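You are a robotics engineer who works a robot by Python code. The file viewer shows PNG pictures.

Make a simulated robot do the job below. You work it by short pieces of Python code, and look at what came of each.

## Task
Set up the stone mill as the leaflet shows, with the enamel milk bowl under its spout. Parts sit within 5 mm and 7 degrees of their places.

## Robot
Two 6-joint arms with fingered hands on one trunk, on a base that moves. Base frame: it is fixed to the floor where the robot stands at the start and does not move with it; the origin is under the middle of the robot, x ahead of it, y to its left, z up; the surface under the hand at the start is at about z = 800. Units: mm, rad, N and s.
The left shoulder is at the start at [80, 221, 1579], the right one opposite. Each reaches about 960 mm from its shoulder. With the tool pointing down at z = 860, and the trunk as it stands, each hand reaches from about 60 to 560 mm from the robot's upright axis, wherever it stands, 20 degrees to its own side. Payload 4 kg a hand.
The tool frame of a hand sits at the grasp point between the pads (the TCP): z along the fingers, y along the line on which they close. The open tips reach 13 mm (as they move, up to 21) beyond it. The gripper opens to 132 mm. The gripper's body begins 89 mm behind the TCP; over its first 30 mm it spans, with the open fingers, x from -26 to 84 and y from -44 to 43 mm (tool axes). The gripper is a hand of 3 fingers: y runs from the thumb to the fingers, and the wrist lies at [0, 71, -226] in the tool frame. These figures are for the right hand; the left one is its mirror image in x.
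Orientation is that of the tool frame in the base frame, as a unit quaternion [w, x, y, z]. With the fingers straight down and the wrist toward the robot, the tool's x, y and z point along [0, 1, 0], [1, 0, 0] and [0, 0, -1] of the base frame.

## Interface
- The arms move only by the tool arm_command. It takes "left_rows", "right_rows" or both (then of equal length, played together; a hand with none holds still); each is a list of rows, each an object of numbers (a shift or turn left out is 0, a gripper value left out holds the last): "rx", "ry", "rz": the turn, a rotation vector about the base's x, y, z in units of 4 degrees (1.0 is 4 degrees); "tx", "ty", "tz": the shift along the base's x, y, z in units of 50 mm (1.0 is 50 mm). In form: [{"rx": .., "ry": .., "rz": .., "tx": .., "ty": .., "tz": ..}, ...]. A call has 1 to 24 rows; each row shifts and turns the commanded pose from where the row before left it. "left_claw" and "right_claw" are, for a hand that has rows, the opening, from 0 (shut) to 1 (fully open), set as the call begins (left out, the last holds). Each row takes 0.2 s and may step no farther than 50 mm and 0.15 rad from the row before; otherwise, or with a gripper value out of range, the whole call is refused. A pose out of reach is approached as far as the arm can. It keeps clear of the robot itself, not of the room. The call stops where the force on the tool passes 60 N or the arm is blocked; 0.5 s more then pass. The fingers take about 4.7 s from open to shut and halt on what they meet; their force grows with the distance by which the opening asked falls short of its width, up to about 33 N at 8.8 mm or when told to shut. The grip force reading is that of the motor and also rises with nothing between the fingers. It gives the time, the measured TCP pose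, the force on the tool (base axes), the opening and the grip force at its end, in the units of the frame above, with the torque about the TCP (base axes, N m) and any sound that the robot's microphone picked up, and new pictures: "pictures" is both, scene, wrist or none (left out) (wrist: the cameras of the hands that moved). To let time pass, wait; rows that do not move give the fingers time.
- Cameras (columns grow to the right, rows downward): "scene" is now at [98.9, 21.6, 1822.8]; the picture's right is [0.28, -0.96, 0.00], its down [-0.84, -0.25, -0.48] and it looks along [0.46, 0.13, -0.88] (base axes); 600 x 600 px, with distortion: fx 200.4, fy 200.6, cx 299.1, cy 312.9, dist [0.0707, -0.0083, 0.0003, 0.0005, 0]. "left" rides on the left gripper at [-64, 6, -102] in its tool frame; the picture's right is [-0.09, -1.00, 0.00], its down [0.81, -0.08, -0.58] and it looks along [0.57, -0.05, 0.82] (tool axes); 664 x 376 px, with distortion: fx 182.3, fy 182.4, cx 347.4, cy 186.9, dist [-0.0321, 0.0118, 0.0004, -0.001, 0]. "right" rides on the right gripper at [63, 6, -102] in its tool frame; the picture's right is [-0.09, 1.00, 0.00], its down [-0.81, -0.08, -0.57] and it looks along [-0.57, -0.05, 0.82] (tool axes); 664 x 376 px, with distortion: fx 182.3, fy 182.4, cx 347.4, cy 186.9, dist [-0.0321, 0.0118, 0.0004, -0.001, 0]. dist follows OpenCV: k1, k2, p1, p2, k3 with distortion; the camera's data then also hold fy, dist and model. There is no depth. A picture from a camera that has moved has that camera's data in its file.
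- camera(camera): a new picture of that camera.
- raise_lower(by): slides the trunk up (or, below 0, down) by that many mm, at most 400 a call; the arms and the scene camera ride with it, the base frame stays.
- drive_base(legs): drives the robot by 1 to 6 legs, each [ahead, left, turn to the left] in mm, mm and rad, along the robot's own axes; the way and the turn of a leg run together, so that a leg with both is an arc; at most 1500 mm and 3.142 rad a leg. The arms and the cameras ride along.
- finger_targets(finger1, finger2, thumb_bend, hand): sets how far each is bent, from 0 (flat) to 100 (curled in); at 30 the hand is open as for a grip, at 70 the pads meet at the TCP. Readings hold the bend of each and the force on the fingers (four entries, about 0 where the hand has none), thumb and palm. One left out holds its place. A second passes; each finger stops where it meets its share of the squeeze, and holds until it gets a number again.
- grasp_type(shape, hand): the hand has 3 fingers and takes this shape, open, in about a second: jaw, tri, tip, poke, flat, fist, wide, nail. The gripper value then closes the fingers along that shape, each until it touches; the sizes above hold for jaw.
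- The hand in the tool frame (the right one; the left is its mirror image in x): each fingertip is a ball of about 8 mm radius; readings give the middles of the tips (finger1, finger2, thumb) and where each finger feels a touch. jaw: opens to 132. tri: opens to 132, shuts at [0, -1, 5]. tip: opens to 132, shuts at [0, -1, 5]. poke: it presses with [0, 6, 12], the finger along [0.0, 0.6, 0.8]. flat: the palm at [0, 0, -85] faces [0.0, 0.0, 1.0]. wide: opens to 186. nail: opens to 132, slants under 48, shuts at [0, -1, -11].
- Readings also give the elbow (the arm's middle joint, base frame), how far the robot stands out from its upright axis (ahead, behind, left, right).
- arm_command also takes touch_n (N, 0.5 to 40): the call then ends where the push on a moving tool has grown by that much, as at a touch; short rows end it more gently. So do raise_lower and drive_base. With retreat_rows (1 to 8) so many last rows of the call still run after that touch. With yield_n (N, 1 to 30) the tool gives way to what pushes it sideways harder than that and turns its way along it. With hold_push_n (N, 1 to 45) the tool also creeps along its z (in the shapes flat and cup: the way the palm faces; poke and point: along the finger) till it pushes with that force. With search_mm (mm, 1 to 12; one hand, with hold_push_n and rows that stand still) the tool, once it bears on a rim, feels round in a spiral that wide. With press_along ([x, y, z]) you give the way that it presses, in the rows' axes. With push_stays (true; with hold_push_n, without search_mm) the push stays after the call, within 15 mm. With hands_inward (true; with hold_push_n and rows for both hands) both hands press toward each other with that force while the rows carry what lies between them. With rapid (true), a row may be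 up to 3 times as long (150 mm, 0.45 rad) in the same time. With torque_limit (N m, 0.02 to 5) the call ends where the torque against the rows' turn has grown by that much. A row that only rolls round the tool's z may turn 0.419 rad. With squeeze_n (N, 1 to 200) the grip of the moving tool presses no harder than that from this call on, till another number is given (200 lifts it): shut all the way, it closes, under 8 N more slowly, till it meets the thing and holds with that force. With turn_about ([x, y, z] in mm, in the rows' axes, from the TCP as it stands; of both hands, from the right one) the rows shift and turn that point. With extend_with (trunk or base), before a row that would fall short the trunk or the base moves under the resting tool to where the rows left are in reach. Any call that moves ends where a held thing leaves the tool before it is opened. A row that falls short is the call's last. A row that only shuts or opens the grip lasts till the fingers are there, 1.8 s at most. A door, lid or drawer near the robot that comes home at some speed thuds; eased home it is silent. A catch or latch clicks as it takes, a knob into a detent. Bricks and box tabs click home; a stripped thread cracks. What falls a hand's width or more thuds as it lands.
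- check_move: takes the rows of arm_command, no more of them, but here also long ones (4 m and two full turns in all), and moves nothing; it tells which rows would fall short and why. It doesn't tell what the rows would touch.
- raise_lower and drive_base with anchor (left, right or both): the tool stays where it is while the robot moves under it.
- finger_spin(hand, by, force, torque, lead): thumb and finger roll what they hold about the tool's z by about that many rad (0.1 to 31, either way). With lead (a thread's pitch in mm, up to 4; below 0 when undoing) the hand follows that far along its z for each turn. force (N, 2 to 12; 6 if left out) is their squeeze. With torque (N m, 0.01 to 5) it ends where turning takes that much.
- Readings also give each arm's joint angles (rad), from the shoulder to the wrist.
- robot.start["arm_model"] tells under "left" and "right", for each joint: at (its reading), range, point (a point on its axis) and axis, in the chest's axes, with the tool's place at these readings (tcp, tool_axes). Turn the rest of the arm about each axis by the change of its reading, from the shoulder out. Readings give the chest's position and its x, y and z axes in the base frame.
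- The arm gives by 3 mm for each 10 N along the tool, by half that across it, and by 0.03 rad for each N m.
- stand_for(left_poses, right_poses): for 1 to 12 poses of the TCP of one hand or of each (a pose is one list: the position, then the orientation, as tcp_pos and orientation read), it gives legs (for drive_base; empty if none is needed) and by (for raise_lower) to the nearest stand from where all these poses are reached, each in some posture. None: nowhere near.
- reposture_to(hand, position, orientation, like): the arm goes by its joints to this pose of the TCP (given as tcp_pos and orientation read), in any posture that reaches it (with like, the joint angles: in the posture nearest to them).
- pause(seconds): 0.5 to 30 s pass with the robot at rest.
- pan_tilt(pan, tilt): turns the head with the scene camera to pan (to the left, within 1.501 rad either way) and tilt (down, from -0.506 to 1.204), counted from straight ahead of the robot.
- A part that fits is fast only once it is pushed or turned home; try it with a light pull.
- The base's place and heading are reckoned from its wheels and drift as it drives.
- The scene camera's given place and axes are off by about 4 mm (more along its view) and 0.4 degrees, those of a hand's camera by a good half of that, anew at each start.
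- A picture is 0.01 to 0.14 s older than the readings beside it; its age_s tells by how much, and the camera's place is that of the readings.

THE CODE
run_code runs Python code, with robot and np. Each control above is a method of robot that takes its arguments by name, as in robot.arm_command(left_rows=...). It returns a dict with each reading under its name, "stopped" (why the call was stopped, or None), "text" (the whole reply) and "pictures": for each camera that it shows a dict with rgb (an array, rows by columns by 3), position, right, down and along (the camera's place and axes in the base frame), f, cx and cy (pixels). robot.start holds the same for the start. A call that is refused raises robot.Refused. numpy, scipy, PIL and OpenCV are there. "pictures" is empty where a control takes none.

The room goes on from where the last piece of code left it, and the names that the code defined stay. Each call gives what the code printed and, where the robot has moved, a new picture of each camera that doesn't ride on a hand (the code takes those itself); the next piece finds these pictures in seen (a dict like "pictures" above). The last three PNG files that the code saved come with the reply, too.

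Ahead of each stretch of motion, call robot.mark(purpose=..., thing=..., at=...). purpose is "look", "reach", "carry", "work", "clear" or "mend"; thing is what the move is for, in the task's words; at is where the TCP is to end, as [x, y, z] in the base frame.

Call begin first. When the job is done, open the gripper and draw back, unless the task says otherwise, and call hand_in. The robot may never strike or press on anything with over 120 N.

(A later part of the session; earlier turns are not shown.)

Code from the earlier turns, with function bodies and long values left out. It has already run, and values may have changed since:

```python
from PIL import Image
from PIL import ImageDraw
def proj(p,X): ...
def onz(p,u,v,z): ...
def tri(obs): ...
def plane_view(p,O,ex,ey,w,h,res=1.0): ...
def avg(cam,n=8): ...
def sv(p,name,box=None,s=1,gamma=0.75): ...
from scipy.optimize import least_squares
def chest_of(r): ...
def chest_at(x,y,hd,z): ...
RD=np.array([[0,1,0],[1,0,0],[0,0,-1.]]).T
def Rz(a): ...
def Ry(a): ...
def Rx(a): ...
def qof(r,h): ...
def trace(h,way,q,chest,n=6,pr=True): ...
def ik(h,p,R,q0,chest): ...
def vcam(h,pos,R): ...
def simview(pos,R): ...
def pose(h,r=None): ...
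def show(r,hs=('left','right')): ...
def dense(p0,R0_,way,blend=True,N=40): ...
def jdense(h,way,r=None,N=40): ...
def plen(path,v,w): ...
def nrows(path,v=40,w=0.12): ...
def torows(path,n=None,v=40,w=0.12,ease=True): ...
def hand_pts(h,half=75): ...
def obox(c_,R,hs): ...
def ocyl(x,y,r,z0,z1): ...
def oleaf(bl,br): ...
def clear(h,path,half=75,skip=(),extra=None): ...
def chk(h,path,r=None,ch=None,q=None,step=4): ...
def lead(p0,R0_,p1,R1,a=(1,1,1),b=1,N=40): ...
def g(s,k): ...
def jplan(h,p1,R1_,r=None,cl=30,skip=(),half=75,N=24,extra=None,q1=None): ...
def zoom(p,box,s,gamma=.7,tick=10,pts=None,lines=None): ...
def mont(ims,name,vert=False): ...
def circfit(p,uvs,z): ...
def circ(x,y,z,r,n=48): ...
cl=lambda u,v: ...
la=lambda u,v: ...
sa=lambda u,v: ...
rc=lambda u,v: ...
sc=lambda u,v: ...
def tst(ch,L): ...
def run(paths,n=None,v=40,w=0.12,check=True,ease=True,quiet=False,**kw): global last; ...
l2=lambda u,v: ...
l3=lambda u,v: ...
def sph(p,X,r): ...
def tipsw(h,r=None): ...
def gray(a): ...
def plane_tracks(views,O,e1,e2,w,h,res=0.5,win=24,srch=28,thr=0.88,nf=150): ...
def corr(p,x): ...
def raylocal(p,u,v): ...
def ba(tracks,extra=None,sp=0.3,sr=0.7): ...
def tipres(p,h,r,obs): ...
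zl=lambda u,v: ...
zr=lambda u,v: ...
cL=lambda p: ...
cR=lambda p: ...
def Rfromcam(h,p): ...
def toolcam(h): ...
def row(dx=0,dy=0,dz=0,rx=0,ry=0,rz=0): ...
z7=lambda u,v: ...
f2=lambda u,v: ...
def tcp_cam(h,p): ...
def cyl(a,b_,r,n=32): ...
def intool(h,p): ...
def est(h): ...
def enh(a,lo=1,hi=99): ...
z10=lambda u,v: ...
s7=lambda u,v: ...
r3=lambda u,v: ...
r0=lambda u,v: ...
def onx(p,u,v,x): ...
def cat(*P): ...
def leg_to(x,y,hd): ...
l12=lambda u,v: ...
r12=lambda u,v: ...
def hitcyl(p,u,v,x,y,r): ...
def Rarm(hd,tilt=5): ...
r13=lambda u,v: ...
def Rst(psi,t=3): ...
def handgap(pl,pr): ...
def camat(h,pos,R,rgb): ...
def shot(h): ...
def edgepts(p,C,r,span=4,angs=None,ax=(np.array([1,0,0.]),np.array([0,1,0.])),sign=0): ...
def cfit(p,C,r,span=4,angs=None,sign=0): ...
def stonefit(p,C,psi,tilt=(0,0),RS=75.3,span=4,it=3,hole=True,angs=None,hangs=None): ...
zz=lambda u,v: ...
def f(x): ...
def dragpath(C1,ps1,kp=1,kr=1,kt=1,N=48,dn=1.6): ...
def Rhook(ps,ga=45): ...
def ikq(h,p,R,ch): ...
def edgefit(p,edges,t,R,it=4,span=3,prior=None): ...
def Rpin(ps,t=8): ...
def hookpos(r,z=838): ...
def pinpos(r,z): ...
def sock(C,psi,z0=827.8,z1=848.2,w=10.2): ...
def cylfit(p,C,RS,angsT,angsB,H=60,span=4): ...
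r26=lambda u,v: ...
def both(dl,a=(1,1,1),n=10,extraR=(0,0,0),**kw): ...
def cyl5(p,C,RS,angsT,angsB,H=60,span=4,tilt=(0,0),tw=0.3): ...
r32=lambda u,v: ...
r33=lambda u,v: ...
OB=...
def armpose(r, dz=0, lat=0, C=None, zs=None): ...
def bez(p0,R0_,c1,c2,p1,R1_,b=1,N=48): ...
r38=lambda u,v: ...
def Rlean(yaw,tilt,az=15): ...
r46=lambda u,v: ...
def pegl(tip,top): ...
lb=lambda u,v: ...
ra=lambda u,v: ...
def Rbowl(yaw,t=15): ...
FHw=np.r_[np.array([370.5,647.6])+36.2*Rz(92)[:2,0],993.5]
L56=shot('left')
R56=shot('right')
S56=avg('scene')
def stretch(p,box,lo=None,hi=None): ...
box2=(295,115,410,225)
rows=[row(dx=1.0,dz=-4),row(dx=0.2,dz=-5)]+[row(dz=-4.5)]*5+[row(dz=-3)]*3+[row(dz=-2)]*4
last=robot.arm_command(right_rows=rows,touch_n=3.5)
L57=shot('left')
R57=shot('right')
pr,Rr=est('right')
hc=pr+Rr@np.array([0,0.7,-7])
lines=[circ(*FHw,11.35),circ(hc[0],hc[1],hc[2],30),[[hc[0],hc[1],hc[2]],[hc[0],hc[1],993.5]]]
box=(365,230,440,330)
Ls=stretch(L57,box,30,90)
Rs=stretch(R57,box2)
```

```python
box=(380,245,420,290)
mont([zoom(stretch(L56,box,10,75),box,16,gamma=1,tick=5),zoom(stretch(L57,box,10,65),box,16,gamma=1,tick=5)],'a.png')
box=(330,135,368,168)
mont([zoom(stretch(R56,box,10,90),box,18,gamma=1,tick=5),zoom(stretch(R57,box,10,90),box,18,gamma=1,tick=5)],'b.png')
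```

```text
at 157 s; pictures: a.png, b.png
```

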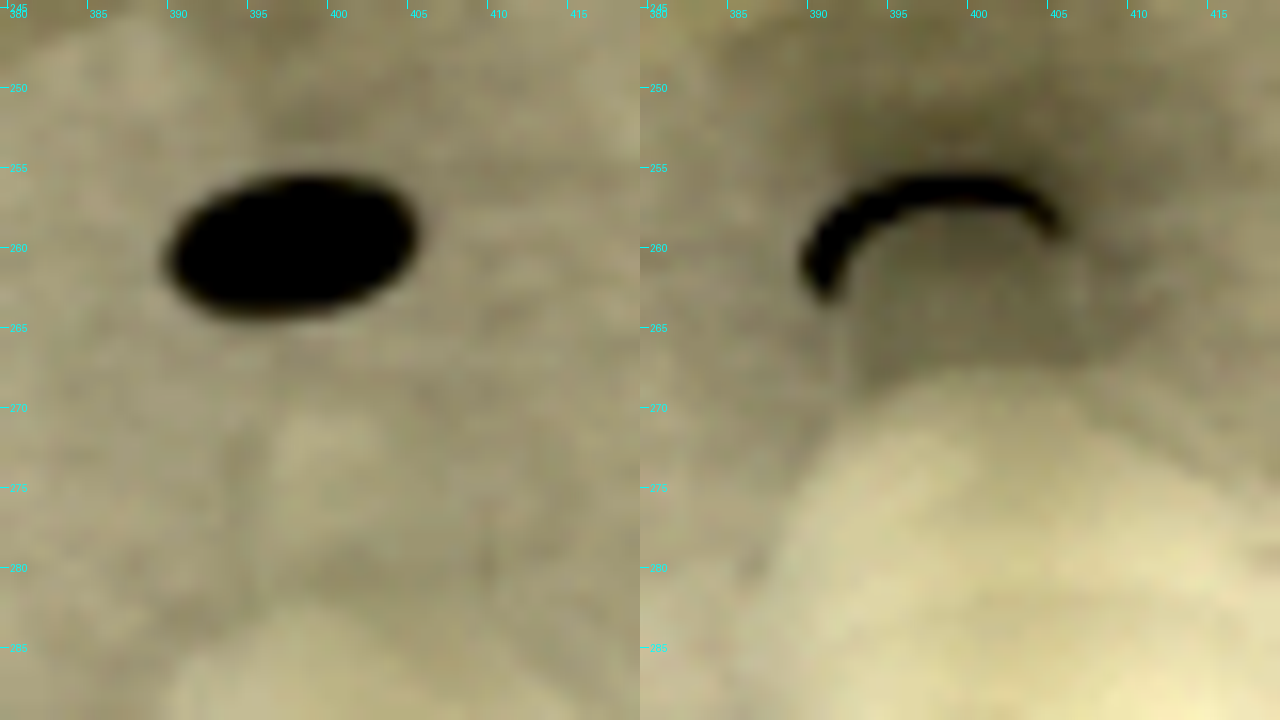

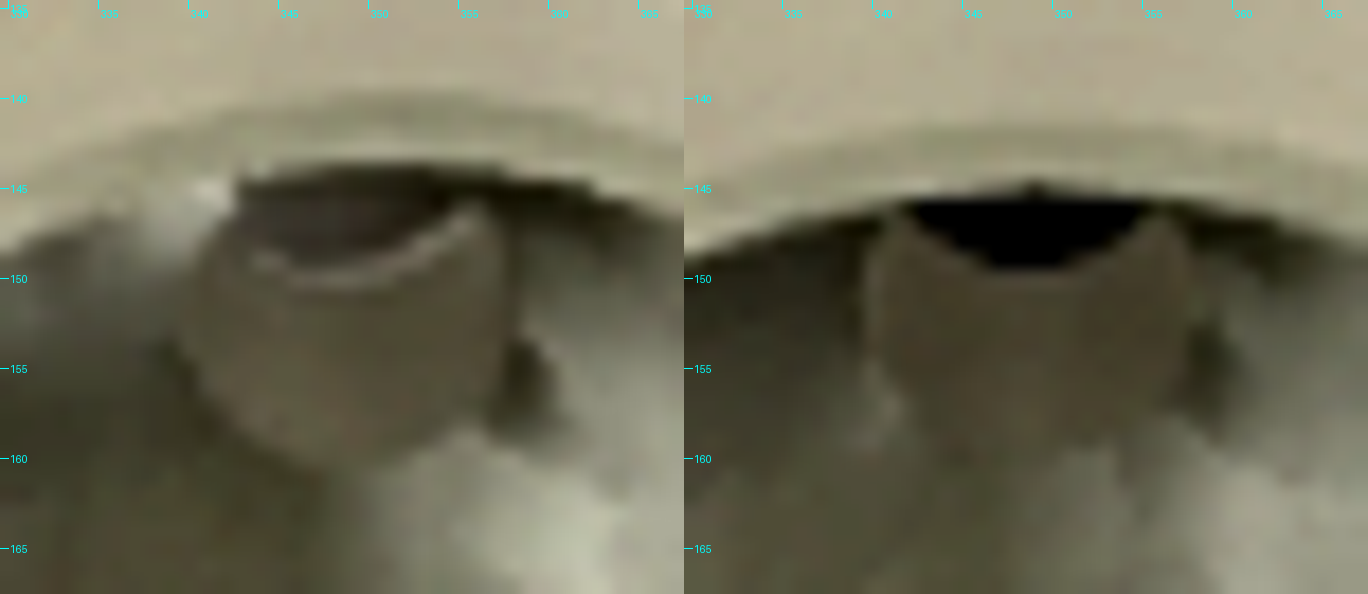

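```python
from scipy.ndimage import map_coordinates, gaussian_filter
z=995.5
H=cfit(L57|{'rgb':L56['rgb']},[368.5,681.2,z],11.35,3);print(H)
H=H[0]
# model: darkness ratio
g=lambda p:(p['rgb'].astype(float).mean(2)/255)**2.2
us,vs=np.meshgrid(np.arange(384,412,0.25),np.arange(250,268,0.25))
XY=np.array([onz(L57,u,v,z)[:2] for u,v in zip(us.ravel(),vs.ravel())]).reshape(*us.shape,2)
I56=L56['rgb'].astype(float).mean(2)[250:268,384:412];I57=L57['rgb'].astype(float).mean(2)[250:268,384:412]
sg=lambda d:1/(1+np.exp(np.clip(-d/0.15,-50,50)))
def m56(a):
    h=sg(a[2]-np.linalg.norm(XY-a[:2],axis=2));return gaussian_filter(a[3]*(1-h)+a[4]*h,abs(a[5])*4)[::4,::4]
s=least_squares(lambda a:(m56(a)-I56).ravel(),[*H,50,5,.7]);print(s.x,s.fun.std());A=s.x
dirv=(A[:2]-L57['position'][:2]);dirv/=np.linalg.norm(dirv)
def m57(a,r):
    h=sg(A[2]-np.linalg.norm(XY-A[:2],axis=2))
    d=XY-a[:2];t=np.clip(d@dirv,0,None);sp=sg(r-np.linalg.norm(d-t[...,None]*dirv,axis=2))
    bg=a[2]+a[5]*np.exp(-((us-400)**2/60+(vs-255)**2/40))
    return gaussian_filter((bg*(1-h)+a[4]*h)*(1-sp)+sp*a[3],abs(A[5])*4)[::4,::4]
for r in (9,9.5,10,10.5,11):
    s=least_squares(lambda a:(m57(a,r)-I57).ravel(),[A[0],A[1]-2,45,32,3,-12]);print(r,s.x[:2]-A[:2],s.x[2:],s.fun.std())
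del g
def g(s,k): return s**k if k>=1 else 1-(1-s)**(1/k)
```

```text
(array([368.599, 681.18 ,  11.16 ]), 72, 72)
[368.824 681.328  11.29   44.173   4.602   0.615] 2.350668692992779
9 [-0.214 -2.508] [ 34.826  29.449   1.616 -12.331] 2.254344317252598
9.5 [-0.294 -2.973] [ 34.848  29.346   0.097 -12.258] 2.0857510718407553
10 [-0.377 -3.56 ] [ 34.867  29.279  -0.642 -12.261] 2.0486229691095588
10.5 [-0.424 -4.251] [ 34.893  29.267  -0.606 -12.338] 2.1118089179156607
11 [-0.442 -4.964] [ 34.93   29.285  -0.252 -12.444] 2.211452535020302
at 157 s; pictures: none, as the robot has not moved
```

```python
robot.mark(purpose='carry',thing='hopper',at=[370,687,1034])
rows=[row(dy=1.5,dz=1.0),row(dy=1.6,dz=0)]+[row(dz=-1.5)]*2+[row(dz=-3)]*4+[row(dz=-2)]*4
last=robot.arm_command(right_rows=rows,touch_n=4);show(last,('right',))
L58=shot('left');R58=shot('right')
pr,Rr=est('right');hc=pr+Rr@np.array([0,0.7,-7]);print(pr,hc)
lines=[circ(hc[0],hc[1],hc[2],30),[[hc[0],hc[1],hc[2]],[hc[0],hc[1],993.5]]]
box=(365,230,440,330)
Ls=stretch(L58,box,10,80);Rs=stretch(R58,box2)
mont([zoom(Ls,box,8,gamma=1),zoom(Rs,box2,6,gamma=1,lines=lines+[circ(hc[0],hc[1],hc[2]-25,30)])],'a.png')
```

```text
t 160.6 stopped: stopped in row 12 (right hand): the force on the tool changed by as much as was asked; the commanded pose now lies on the row's line, as far along as the tool got | base [26.7, 575.2, -0.02] chest [25.9, 574.5, 1493.6] | sound []
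  right [ 369.8  685.8 1032.2] z [ 0.001 -0.004 -1.   ] y [-1.     0.028 -0.001] F [0.1, -0.5, 0.5] T [0.01, 0.01, -0.01] w 50.1 gf 12.0 ff [6.8, 5.8, 0.1, 0.0, 11.5, 0.1] tips [[11.9, 32.7, 4.7], [-12.0, 32.9, 5.4], [-0.1, -33.9, 4.1]] q [-1.061  0.099  1.986 -0.604 -1.679 -2.271]
  extra {'right_touch': [[9.2, 27.9, 4.7], [-8.3, 28.5, 5.1], [0.1, -27.5, 4.0]], "right joints allow a turn about the tool's z of": [0.524, -0.698], 'stops so far': 1, 'stopped in row 12 (right hand)': "the force on the tool changed by as much as was asked; the commanded pose now lies on the row's line, as far along as the tool got"}
[ 370.256  685.634 1032.402] [ 369.555  685.681 1039.402]
at 161 s; pictures: scene, a.png
```

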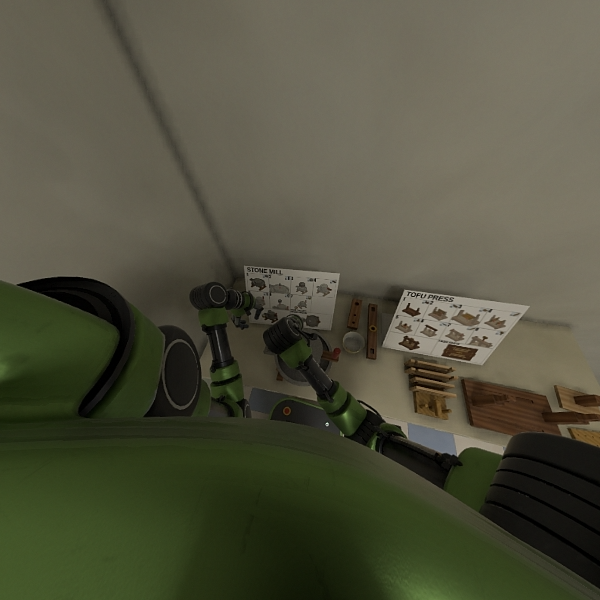

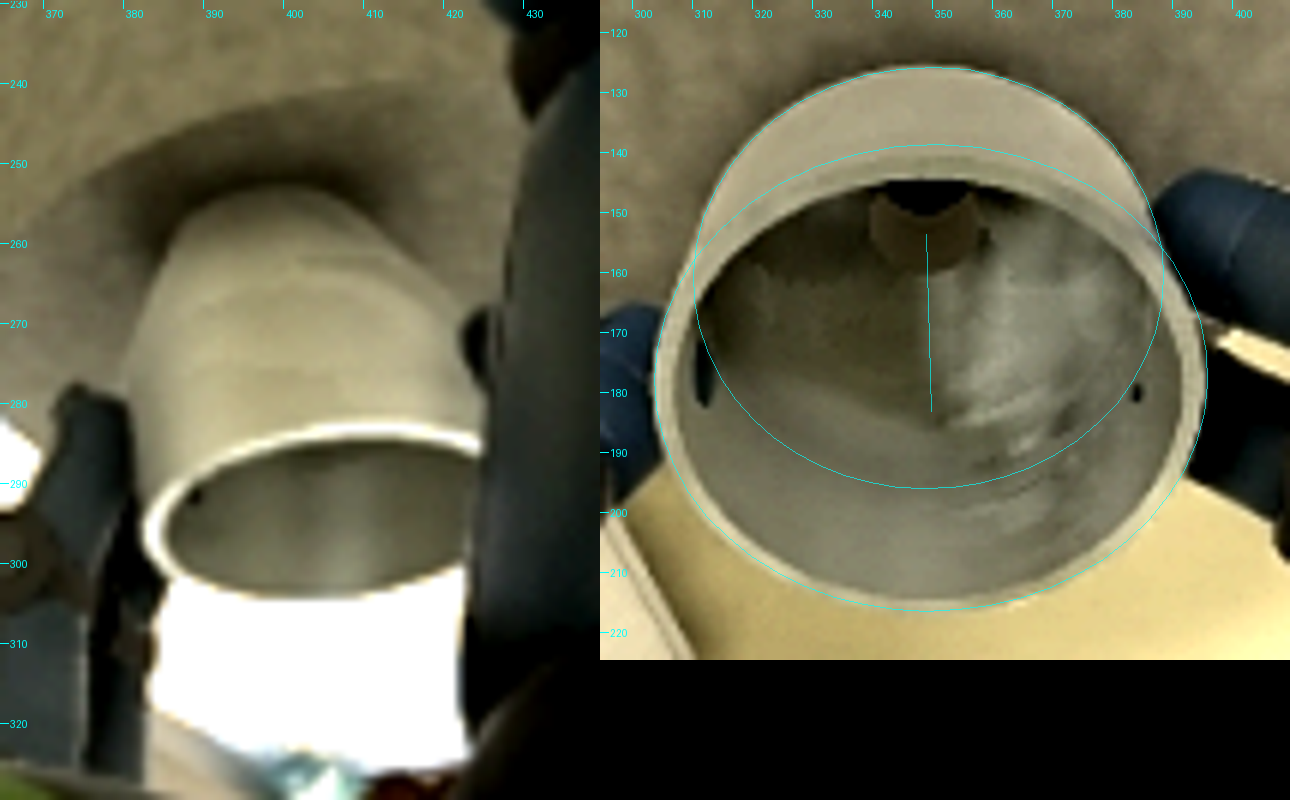

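```python
OB['hopper']=ocyl(369.5,685,30,1041) if ocyl.__code__.co_argcount==4 else OB['hopper']
pr,Rr=est('right')
for end,yaw in (((300,190,1075),178),((300,200,1070),200),((290,200,1060),170),((280,200,1075),160)):
    P=bez(pr,Rr,np.array([0,0,110]),np.array([30,250,0]),end,Rz(yaw)@RD)
    E,Mg,Q=chk('right',P);print(end,yaw,E,Mg,Q[-1].round(2),clear('right',P,half=48),max(p[2] for p in P[0]),nrows(P,40,.12))
```

```text
(300, 190, 1075) 178 [  0.   0.   0.   0.   0.   0.   0.   0.  19.  33.  54.  91. 133.] [0.34 0.28 0.24 0.21 0.19 0.2  0.1  0.01 0.   0.   0.   0.   0.  ] [ 0.03 -0.65  2.57 -0.3  -1.17 -3.  ] {'stone': (24, 's0.00', 'pt1'), 'peg': (38, 's0.52', 'pt2')} 1095.4218809009724 15
(300, 200, 1070) 200 [  0.   0.   0.   0.   0.   0.   0.   0.  19.  50.  91. 132. 174.] [0.34 0.29 0.27 0.25 0.25 0.18 0.09 0.   0.   0.   0.   0.   0.  ] [-0.29 -0.9   2.57 -0.41 -0.91 -3.  ] {'stone': (24, 's0.00', 'pt1'), 'peg': (34, 's0.56', 'pt2')} 1093.3756168594882 15
(290, 200, 1060) 170 [  0.   0.   0.   0.   0.   0.   0.   0.  11.  26.  33.  62. 102.] [0.34 0.27 0.23 0.19 0.18 0.18 0.12 0.04 0.   0.   0.   0.   0.  ] [ 0.13 -0.64  2.57 -0.25 -1.21 -3.  ] {'stone': (24, 's0.00', 'pt1'), 'peg': (29, 's0.54', 'pt2')} 1089.6315025538406 15
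(280, 200, 1075) 160 [ 0.  0.  0.  0.  0.  0.  0.  0. 18. 37. 45. 52. 82.] [0.34 0.27 0.21 0.17 0.14 0.13 0.11 0.02 0.   0.   0.   0.   0.  ] [ 0.27 -0.55  2.57 -0.21 -1.31 -3.  ] {'stone': (24, 's0.00', 'pt1'), 'peg': (38, 's0.52', 'pt2')} 1095.4218809009724 15
at 161 s; pictures: none, as the robot has not moved
```

```python
OB['hopper']=ocyl(369.5,685,30,993,1041)
print(RD)
res=[]
for x in (280,340,400):
  for y in (100,160,220):
    for z in (980,1030):
      for yaw in (60,90,120):
        P=bez(pr,Rr,np.array([0,0,130]),np.array([40,300,60]),(x,y,z),Rz(yaw)@RD)
        E,Mg,Q=chk('right',P,step=6)
        if E.max()<1: res.append((Mg.min(),x,y,z,yaw,Q[-1].round(2),clear('right',P,half=48),nrows(P,40,.12)))
for r in sorted(res,key=lambda r:-r[0])[:30]: print(r)
```

```text
[[ 0.  1.  0.]
 [ 1.  0.  0.]
 [ 0.  0. -1.]]
(np.float64(0.08), 400, 100, 980, 120, array([ 0.59, -0.11,  2.05, -0.29, -1.3 , -2.72]), {'stone': (24, 's0.00', 'pt1'), 'peg': (13, 's0.54', 'pt1'), 'hopper': (9, 's0.04', 'pt1')}, 18)
(np.float64(0.07), 400, 160, 980, 120, array([ 0.42, -0.2 ,  2.13, -0.38, -1.35, -2.57]), {'stone': (24, 's0.00', 'pt1'), 'peg': (3, 's0.60', 'pt1'), 'hopper': (9, 's0.04', 'pt1'), 'handle': (65, 's0.65', 'pt1')}, 16)
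(np.float64(0.06), 340, 100, 980, 120, array([ 0.71, -0.24,  2.17, -0.21, -1.26, -2.84]), {'stone': (24, 's0.00', 'pt1'), 'peg': (27, 's0.54', 'pt1'), 'hopper': (9, 's0.04', 'pt1')}, 18)
(np.float64(0.06), 400, 220, 980, 120, array([ 0.23, -0.25,  2.18, -0.49, -1.42, -2.4 ]), {'stone': (24, 's0.00', 'pt1'), 'peg': (-9, 's0.67', 'pt1'), 'hopper': (9, 's0.04', 'pt1'), 'handle': (52, 's0.71', 'pt1')}, 15)
(np.float64(0.05), 400, 100, 1030, 120, array([ 0.59, -0.07,  2.16, -0.28, -1.45, -2.77]), {'stone': (24, 's0.00', 'pt1'), 'peg': (42, 's0.54', 'pt1'), 'hopper': (9, 's0.04', 'pt1')}, 18)
(np.float64(0.04), 340, 160, 980, 120, array([ 0.53, -0.34,  2.25, -0.32, -1.29, -2.66]), {'stone': (24, 's0.00', 'pt1'), 'peg': (21, 's0.58', 'pt1'), 'hopper': (10, 's0.04', 'pt1'), 'handle': (68, 's0.65', 'pt1')}, 16)
(np.float64(0.03), 340, 220, 980, 120, array([ 0.29, -0.42,  2.3 , -0.46, -1.35, -2.43]), {'stone': (24, 's0.00', 'pt1'), 'peg': (17, 's0.65', 'pt1'), 'hopper': (10, 's0.00', 'pt0'), 'handle': (55, 's0.71', 'pt1')}, 15)
(np.float64(0.03), 400, 160, 1030, 120, array([ 0.42, -0.15,  2.24, -0.37, -1.49, -2.63]), {'stone': (24, 's0.00', 'pt1'), 'peg': (36, 's0.60', 'pt1'), 'hopper': (9, 's0.04', 'pt1')}, 16)
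(np.float64(0.02), 340, 100, 1030, 120, array([ 0.71, -0.19,  2.28, -0.2 , -1.42, -2.87]), {'stone': (24, 's0.00', 'pt1'), 'peg': (49, 's0.54', 'pt1'), 'hopper': (10, 's0.04', 'pt1')}, 18)
(np.float64(0.01), 280, 160, 980, 120, array([ 0.69, -0.49,  2.35, -0.23, -1.2 , -2.8 ]), {'stone': (24, 's0.00', 'pt1'), 'peg': (21, 's0.50', 'pt2'), 'hopper': (10, 's0.00', 'pt0')}, 17)
(np.float64(0.01), 400, 220, 1030, 120, array([ 0.23, -0.2 ,  2.29, -0.48, -1.56, -2.47]), {'stone': (24, 's0.00', 'pt1'), 'peg': (27, 's0.69', 'pt1'), 'hopper': (9, 's0.04', 'pt1')}, 15)
(np.float64(0.0), 280, 100, 980, 120, array([ 0.88, -0.36,  2.26, -0.1 , -1.21, -3.  ]), {'stone': (24, 's0.00', 'pt1'), 'peg': (26, 's0.46', 'pt2'), 'hopper': (10, 's0.00', 'pt0')}, 18)
at 161 s; pictures: none, as the robot has not moved
```

```python
end=(390,160,1005)
P=bez(pr,Rr,np.array([0,0,125]),np.array([30,300,85]),end,Rz(125)@RD)
E,Mg,Q=chk('right',P);cl=clear('right',P,half=48);print(E,Mg,cl)
assert E.max()<1 and cl['peg'][0]>25
robot.mark(purpose='clear',thing='hopper',at=list(end))
last=robot.arm_command(right_rows=[row()],right_claw=0.6);show(last,('right',))
assert last['right_grip_width']>72
r=run({'right':P},v=42,w=0.12)
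L59=shot('left');R59=shot('right');S59=avg('scene')
mont([zoom(stretch(L58,box:=(365,230,440,330),10,80),box,8,gamma=1),zoom(stretch(L59,box,10,80),box,8,gamma=1)],'a.png')
sv(R59,'b.png',(0,0,664,376),2);sv(S59,'c.png',(230,280,400,400),7)
```

```text
[0. 0. 0. 0. 0. 0. 0. 0. 0. 0. 0. 0. 0.] [0.34 0.24 0.16 0.1  0.06 0.05 0.06 0.1  0.17 0.16 0.18 0.25 0.3 ] {'stone': (24, 's0.00', 'pt1'), 'peg': (30, 's0.60', 'pt1'), 'hopper': (9, 's0.04', 'pt1')}
t 162.0 stopped: None | base [26.7, 575.2, -0.02] chest [25.9, 574.5, 1493.6] | sound []
  right [ 369.8  685.9 1032. ] z [ 0.001 -0.004 -1.   ] y [-1.     0.028 -0.001] F [0.2, -0.8, -0.6] T [-0.01, 0.04, -0.02] w 78.4 gf 0.1 ff [0.2, 0.0, 0.0, 0.0, 0.0, 0.0] tips [[13.0, 46.5, 5.4], [-11.8, 47.0, 4.9], [-0.5, -49.4, 4.3]] q [-1.061  0.099  1.984 -0.604 -1.679 -2.271]
  extra {'left_mean force': [0.0, 0.21, -0.04], 'right_mean force': [-0.14, -0.34, 0.21], "right joints allow a turn about the tool's z of": [0.524, -0.698], 'stops so far': 1}
t 166.3 stopped: None | base [26.7, 575.2, -0.02] chest [26.6, 571.8, 1494.2] | sound []
  right [ 389.8  160.3 1003.1] z [-0.008  0.004 -1.   ] y [-0.572  0.82   0.008] F [-0.7, -0.8, -0.8] T [0.0, -0.02, 0.0] w 78.5 gf 0.1 ff [0.0, 0.0, 0.1, 0.0, 0.0, 0.1] tips [[13.0, 46.5, 5.4], [-11.8, 47.0, 4.9], [-0.5, -49.4, 4.3]] q [ 0.466 -0.213  2.227 -0.302 -1.386 -2.714]
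  extra {"right joints allow a turn about the tool's z of": [1.047, -0.175], 'stops so far': 1}
at 166 s; pictures: scene, a.png, b.png, c.png
```

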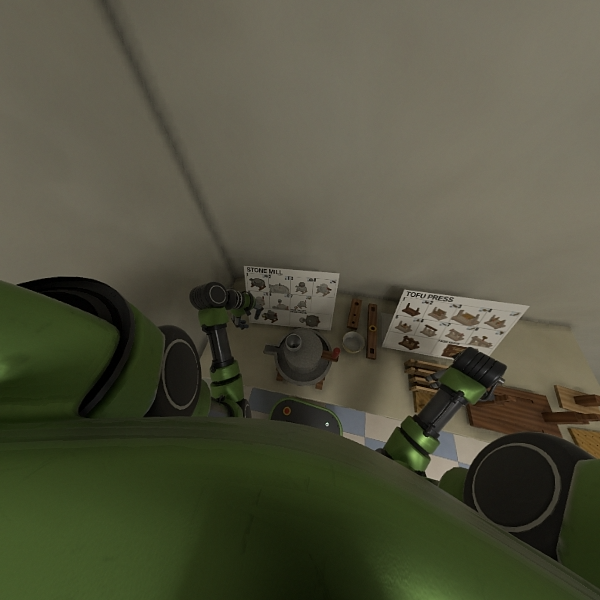

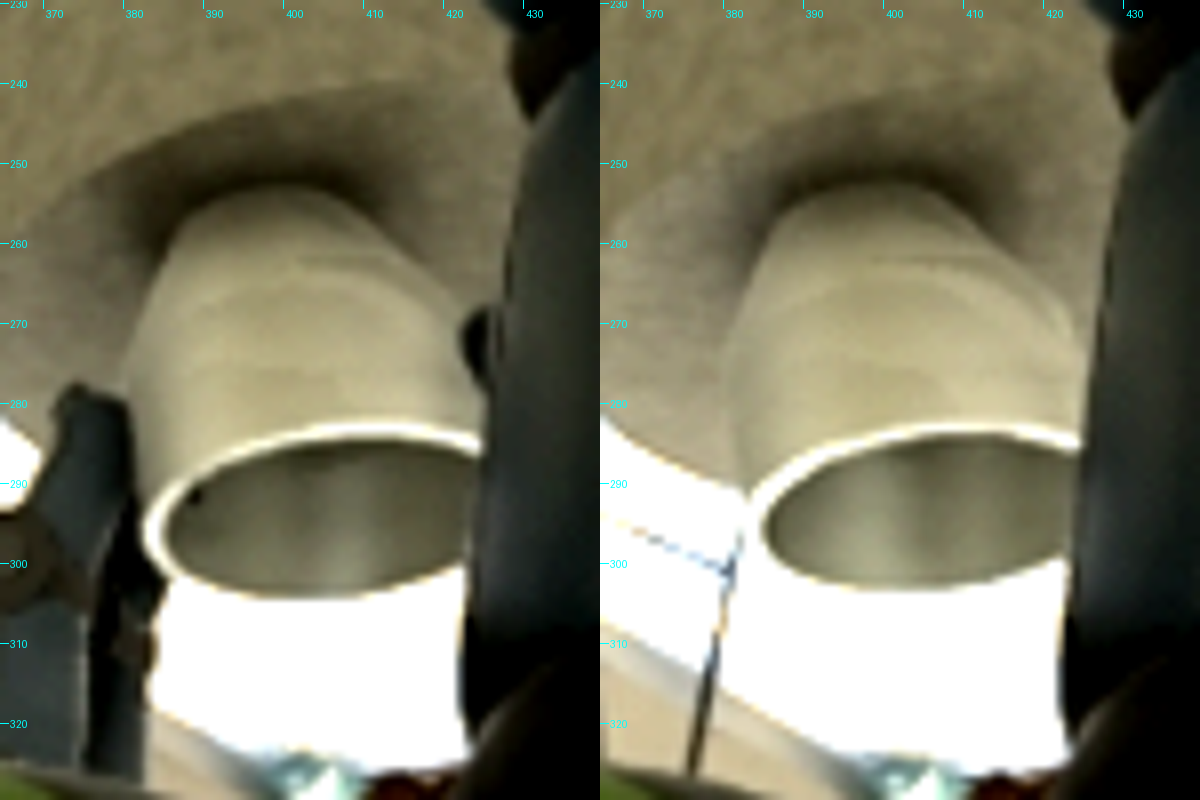

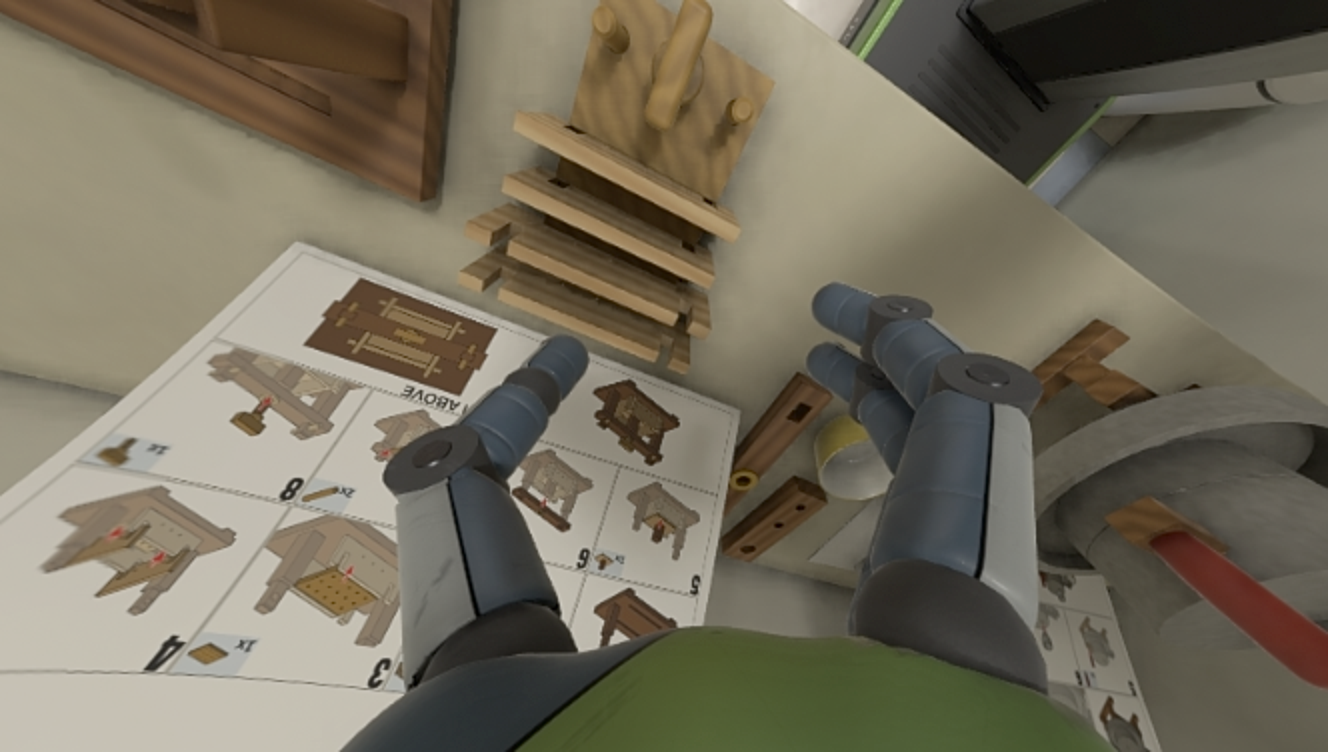

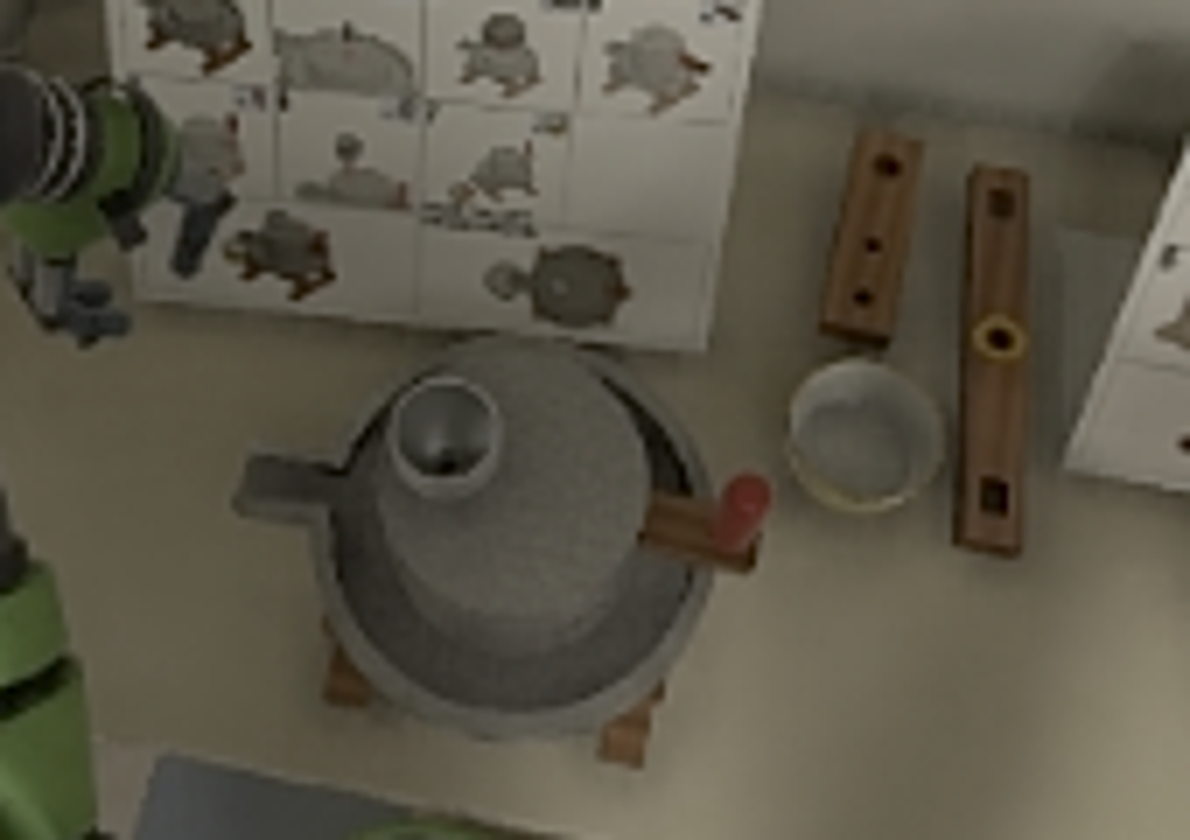

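```python
# leaflet corners
mont([zoom(L59,(440,100,540,210),7),zoom(R56,(180,15,280,160),6)],'a.png')
mont([zoom(S59,(238,260,345,338),10)],'b.png')
mont([zoom(L59,(315,125,475,300),5)],'c.png')
```

```text
at 166 s; pictures: a.png, b.png, c.png
```

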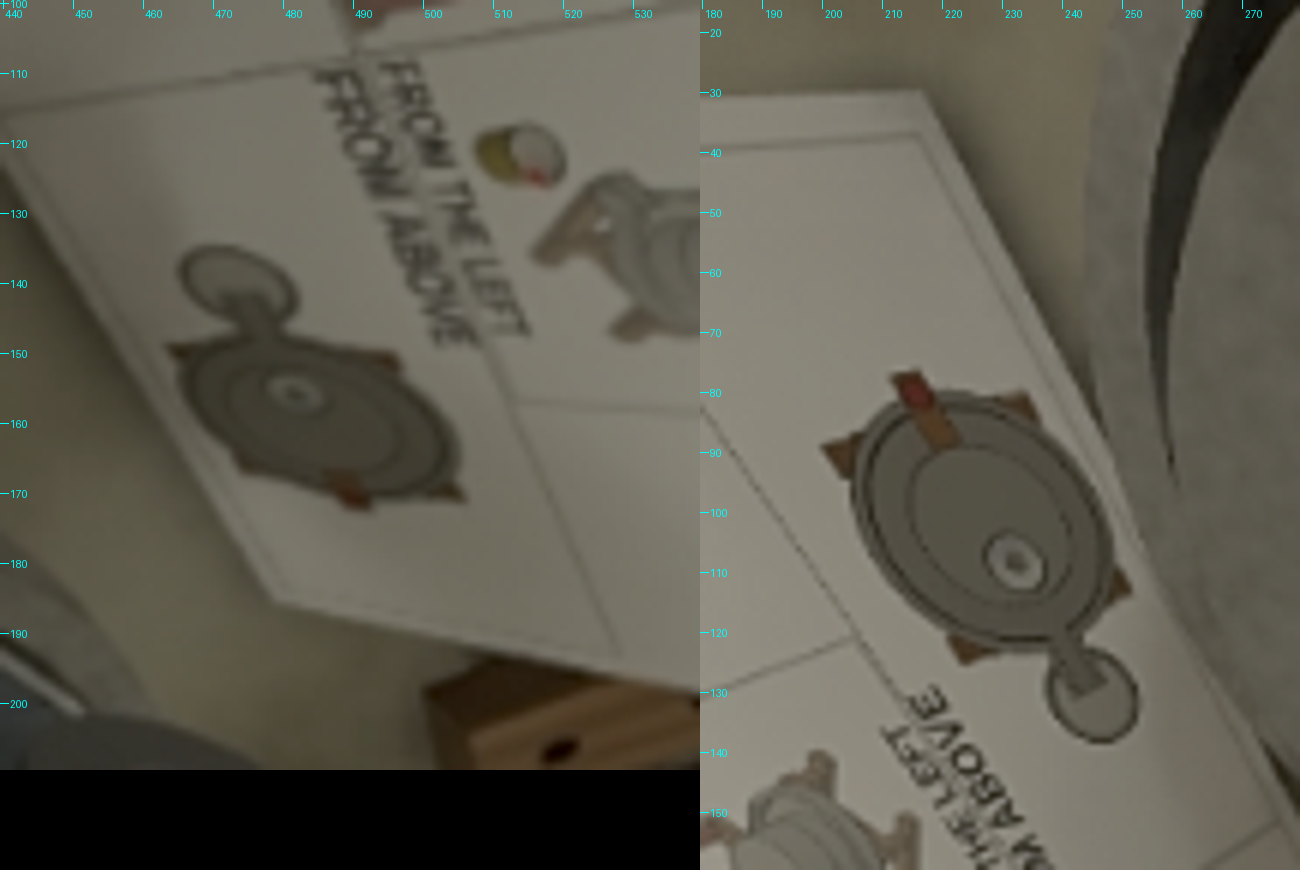

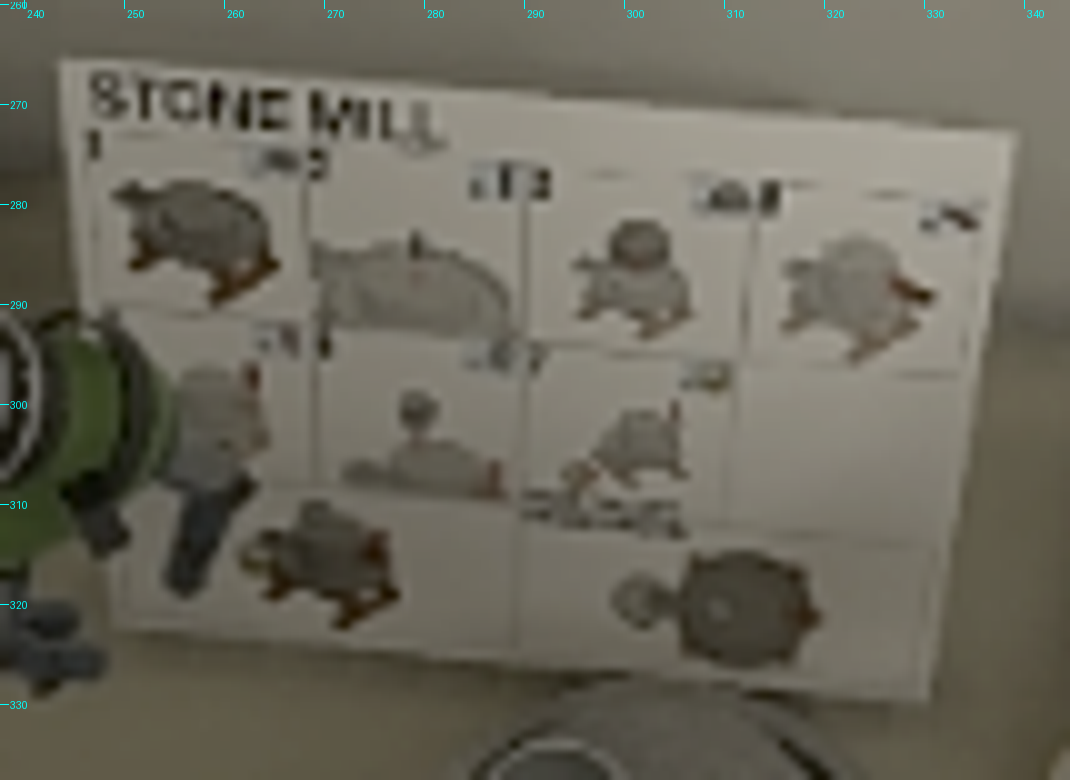

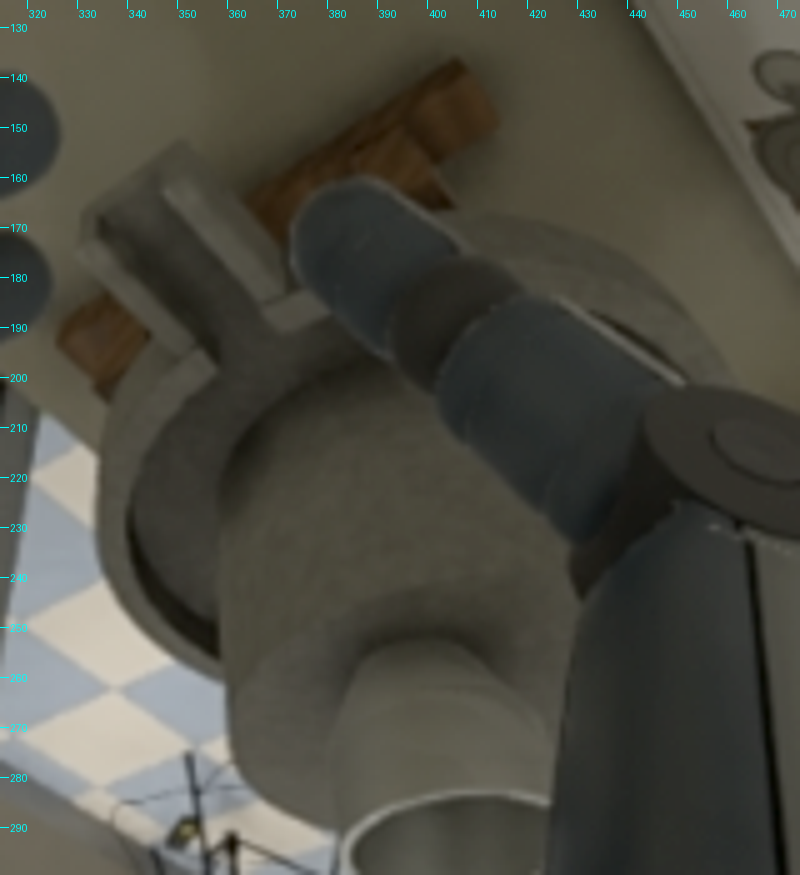

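```python
pts={}
pts['BR']=tri([(L59,478.6,185.6),(R56,216.3,29.5),(S59,330.2,329.8)])
pts['hop']=tri([(L59,481.7,155.8),(R56,232,108.2),(S59,309.4,320.3)])
pts['x34']=tri([(L59,513.3,156.7),(R56,205.2,120.8)])
pts['x23']=tri([(L59,490.3,107.2),(R56,238,173)])
pts['BL']=tri([(R56,313.5,216.5),(S59,248.5,322.5)])
pts['TR']=tri([(R56,-1,-1),(S59,339.3,272.6)]) if False else None
for k,v in pts.items(): print(k,v)
O=pts['BR'][0];ex=(O-pts['BL'][0]);ex[2]=0;ex/=np.linalg.norm(ex);nh=np.array([-ex[1],ex[0],0]);print(ex,nh)
for k in ('hop','x34','x23'):
    d=pts[k][0]-O;print(k,d@ex,d@nh,d[2],(d@nh)/d[2])
up=nh*0.6+[0,0,1];up/=np.linalg.norm(up)
ims=[]
for p in (R56,R57,R58):
    a=plane_view(p,O-ex*180+up*110,ex,-up,140,110,0.2);ims.append(Image.fromarray(np.clip(a*2.,0,255).astype(np.uint8)))
mont(ims[:2],'a.png')
mont([zoom(R56,(215,150,330,240),9)],'b.png')
```

```text
BR (array([561.413, 548.097, 806.057]), [array([ 0.5, -0.3]), array([-2.2, -1.8]), array([-0.5,  0.5])])
hop (array([567.641, 658.028, 845.323]), [array([ 0.2, -0.1]), array([-1.4, -0.3]), array([-0.3,  0.4])])
x34 (array([590.369, 665.431, 889.032]), [array([-1.,  0.]), array([-0.9,  0.1])])
x23 (array([579.642, 762.266, 886.312]), [array([ 2.2, -0.4]), array([ 1.5, -0.2])])
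BL (array([496.294, 960.028, 808.004]), [array([ 0.1, -0. ]), array([ 0., -0.])])
TR None
[ 0.156 -0.988  0.   ] [0.988 0.156 0.   ]
hop -107.6103105581423 23.31629841102979 39.26579462883683 0.5938068650190078
x34 -111.37365588052921 46.921613052326556 82.97445970556794 0.5654946500263612
x23 -208.69663606238993 51.44669429149447 80.25525233837573 0.6410383469306489
at 166 s; pictures: a.png, b.png
```

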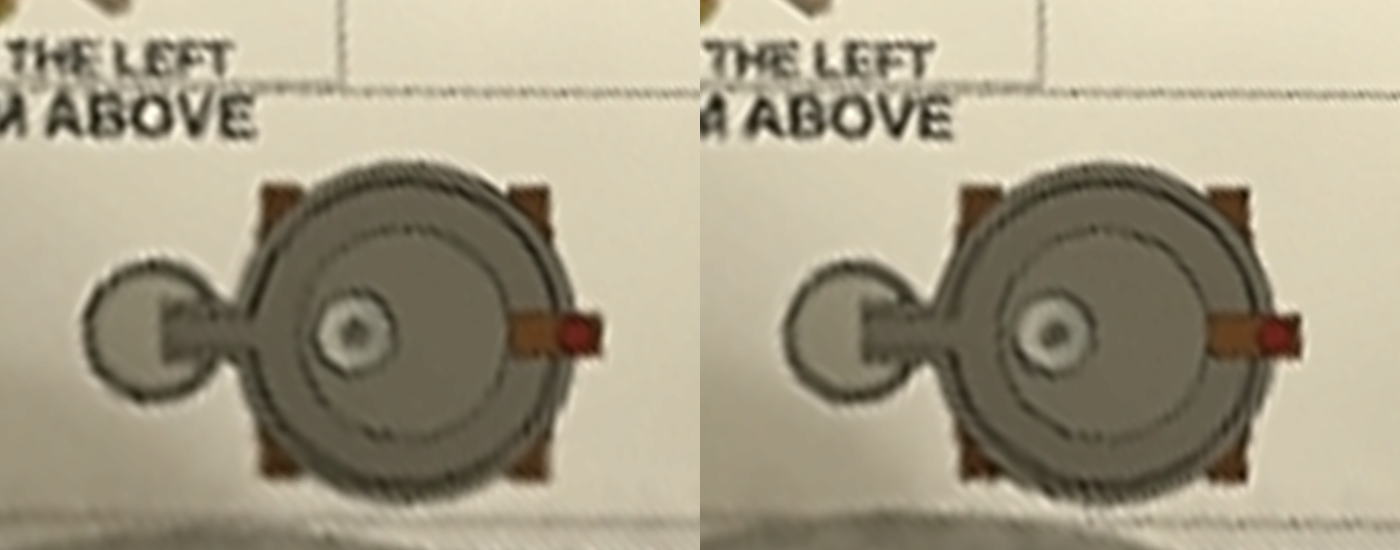

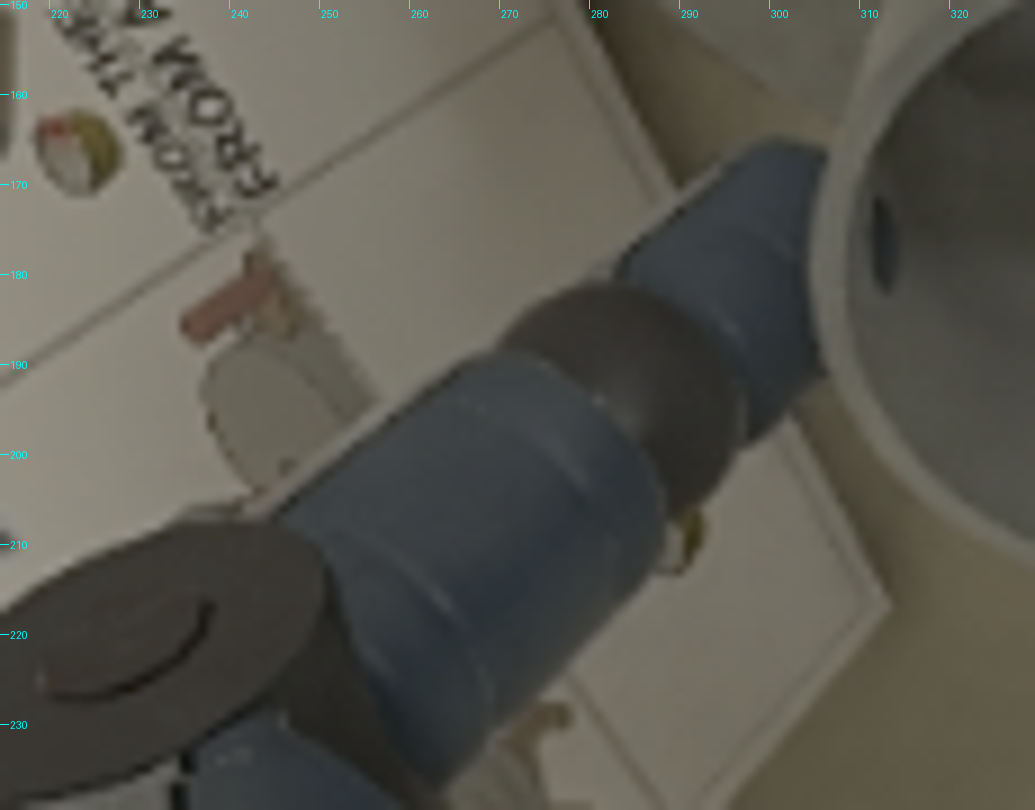

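```python
cands=[k for k,v in globals().items() if isinstance(v,dict) and 'rgb' in v and k[0] in 'LR' and k[1:].isdigit()]
C0=O-ex*110+up*45
info=[]
for k in cands:
    p=globals()[k]
    try: uv=proj(p,np.array([C0,C0+ex*10,C0+up*10]))
    except Exception: continue
    if np.isfinite(uv).all() and 0<uv[0,0]<664 and 0<uv[0,1]<376: info.append((k,uv[0].round(),round(np.linalg.norm(uv[1]-uv[0])/10,2),round(np.linalg.norm(uv[2]-uv[0])/10,2)))
print(info)
ims=[]
for k,*_ in info:
    a=plane_view(globals()[k],O-ex*190+up*110,ex,-up,160,120,0.7);im=Image.fromarray(np.clip(a*1.8,0,255).astype(np.uint8));ImageDraw.Draw(im).text((2,2),k,fill='red');ims.append(im)
W,Hh=ims[0].size;M=Image.new('RGB',(W*6,Hh*((len(ims)+5)//6)))
for i,im in enumerate(ims): M.paste(im,(i%6*W,i//6*Hh))
M.save('a.png')
```

```text
[('L0', array([259., 158.]), np.float64(0.66), np.float64(0.65)), ('L1', array([288.,  28.]), np.float64(0.78), np.float64(0.99)), ('L2', array([468.,  85.]), np.float64(0.62), np.float64(0.47)), ('L3', array([557., 107.]), np.float64(1.12), np.float64(0.98)), ('L6', array([606.,  95.]), np.float64(1.51), np.float64(1.31)), ('L7', array([338., 212.]), np.float64(0.49), np.float64(0.48)), ('L8', array([341., 226.]), np.float64(0.53), np.float64(0.54)), ('L9', array([339., 238.]), np.float64(0.56), np.float64(0.6)), ('L10', array([339., 236.]), np.float64(0.56), np.float64(0.59)), ('L11', array([339., 236.]), np.float64(0.56), np.float64(0.59)), ('L17', array([551., 362.]), np.float64(0.11), np.float64(0.43)), ('R20', array([537., 312.]), np.float64(0.1), np.float64(0.26)), ('R24', array([537., 311.]), np.float64(0.1), np.float64(0.26)), ('R25', array([363., 341.]), np.float64(0.05), np.float64(0.27)), ('R26', array([429.,  60.]), np.float64(0.04), np.float64(0.21)), ('R27',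 array([429.,  61.]), np.float64(0.04), np.float64(0.21)), ('R29', array([425.,  60.]), np.float64(0.04), np.float64(0.21)), ('R31', array([386.,  89.]), np.float64(0.07), np.float64(0.18)), ('R32', array([254., 204.]), np.float64(0.58), np.float64(0.56)), ('R33', array([284., 234.]), np.float64(0.54), np.float64(0.52)), ('R34', array([294., 239.]), np.float64(0.55), np.float64(0.54)), ('R35', array([309., 222.]), np.float64(0.47), np.float64(0.49)), ('R36', array([210., 131.]), np.float64(0.67), np.float64(0.6)), ('R37', array([198., 141.]), np.float64(0.75), np.float64(0.71)), ('R38', array([248., 220.]), np.float64(0.45), np.float64(0.59)), ('R39', array([243., 216.]), np.float64(0.48), np.float64(0.62)), ('R40', array([232., 200.]), np.float64(0.57), np.float64(0.66)), ('R41', array([232., 200.]), np.float64(0.57), np.float64(0.67)), ('R42', array([231., 200.]), np.float64(0.57), np.float64(0.67)), ('R43', array([232., 200.]), np.float64(0.56), np.float64(0.66)), ('R44', array([232., 200.]), np.float64(0.57), np.float64(0.67)), ('R45', array([245., 184.]), np.float64(0.5), np.float64(0.55)), ('R46', array([464., 229.]), np.float64(0.4), np.float64(0.56)), ('R47', array([479., 254.]), np.float64(0.39), np.float64(0.69)), ('R48', array([479., 254.]), np.float64(0.39), np.float64(0.69)), ('R49', array([461., 227.]), np.float64(0.4), np.float64(0.55)), ('R50', array([299., 200.]), np.float64(0.4), np.float64(0.41)), ('R51', array([293., 211.]), np.float64(0.43), np.float64(0.46)), ('R52', array([495., 239.]), np.float64(0.39), np.float64(0.57)), ('L52', array([480., 154.]), np.float64(0.41), np.float64(0.57)), ('R53', array([522., 271.]), np.float64(0.39), np.float64(0.76)), ('R54', array([522., 271.]), np.float64(0.39), np.float64(0.76)), ('R55', array([232., 109.]), np.float64(0.7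), np.float64(0.56)), ('L55', array([482., 155.]), np.float64(0.41), np.float64(0.57)), ('L56', array([482., 155.]), np.float64(0.41), np.float64(0.57)), ('R56', array([232., 109.]), np.float64(0.7), np.float64(0.56)), ('L57', array([482., 155.]), np.float64(0.41), np.float64(0.57)), ('R57', array([227., 111.]), np.float64(0.74), np.float64(0.6)), ('L58', array([482., 155.]), np.float64(0.41), np.float64(0.57)), ('R58', array([219., 113.]), np.float64(0.79), np.float64(0.66)), ('L59', array([481., 155.]), np.float64(0.41), np.float64(0.57)), ('R59', array([474., 271.]), np.float64(0.29), np.float64(0.4))]
at 166 s; pictures: a.png
```

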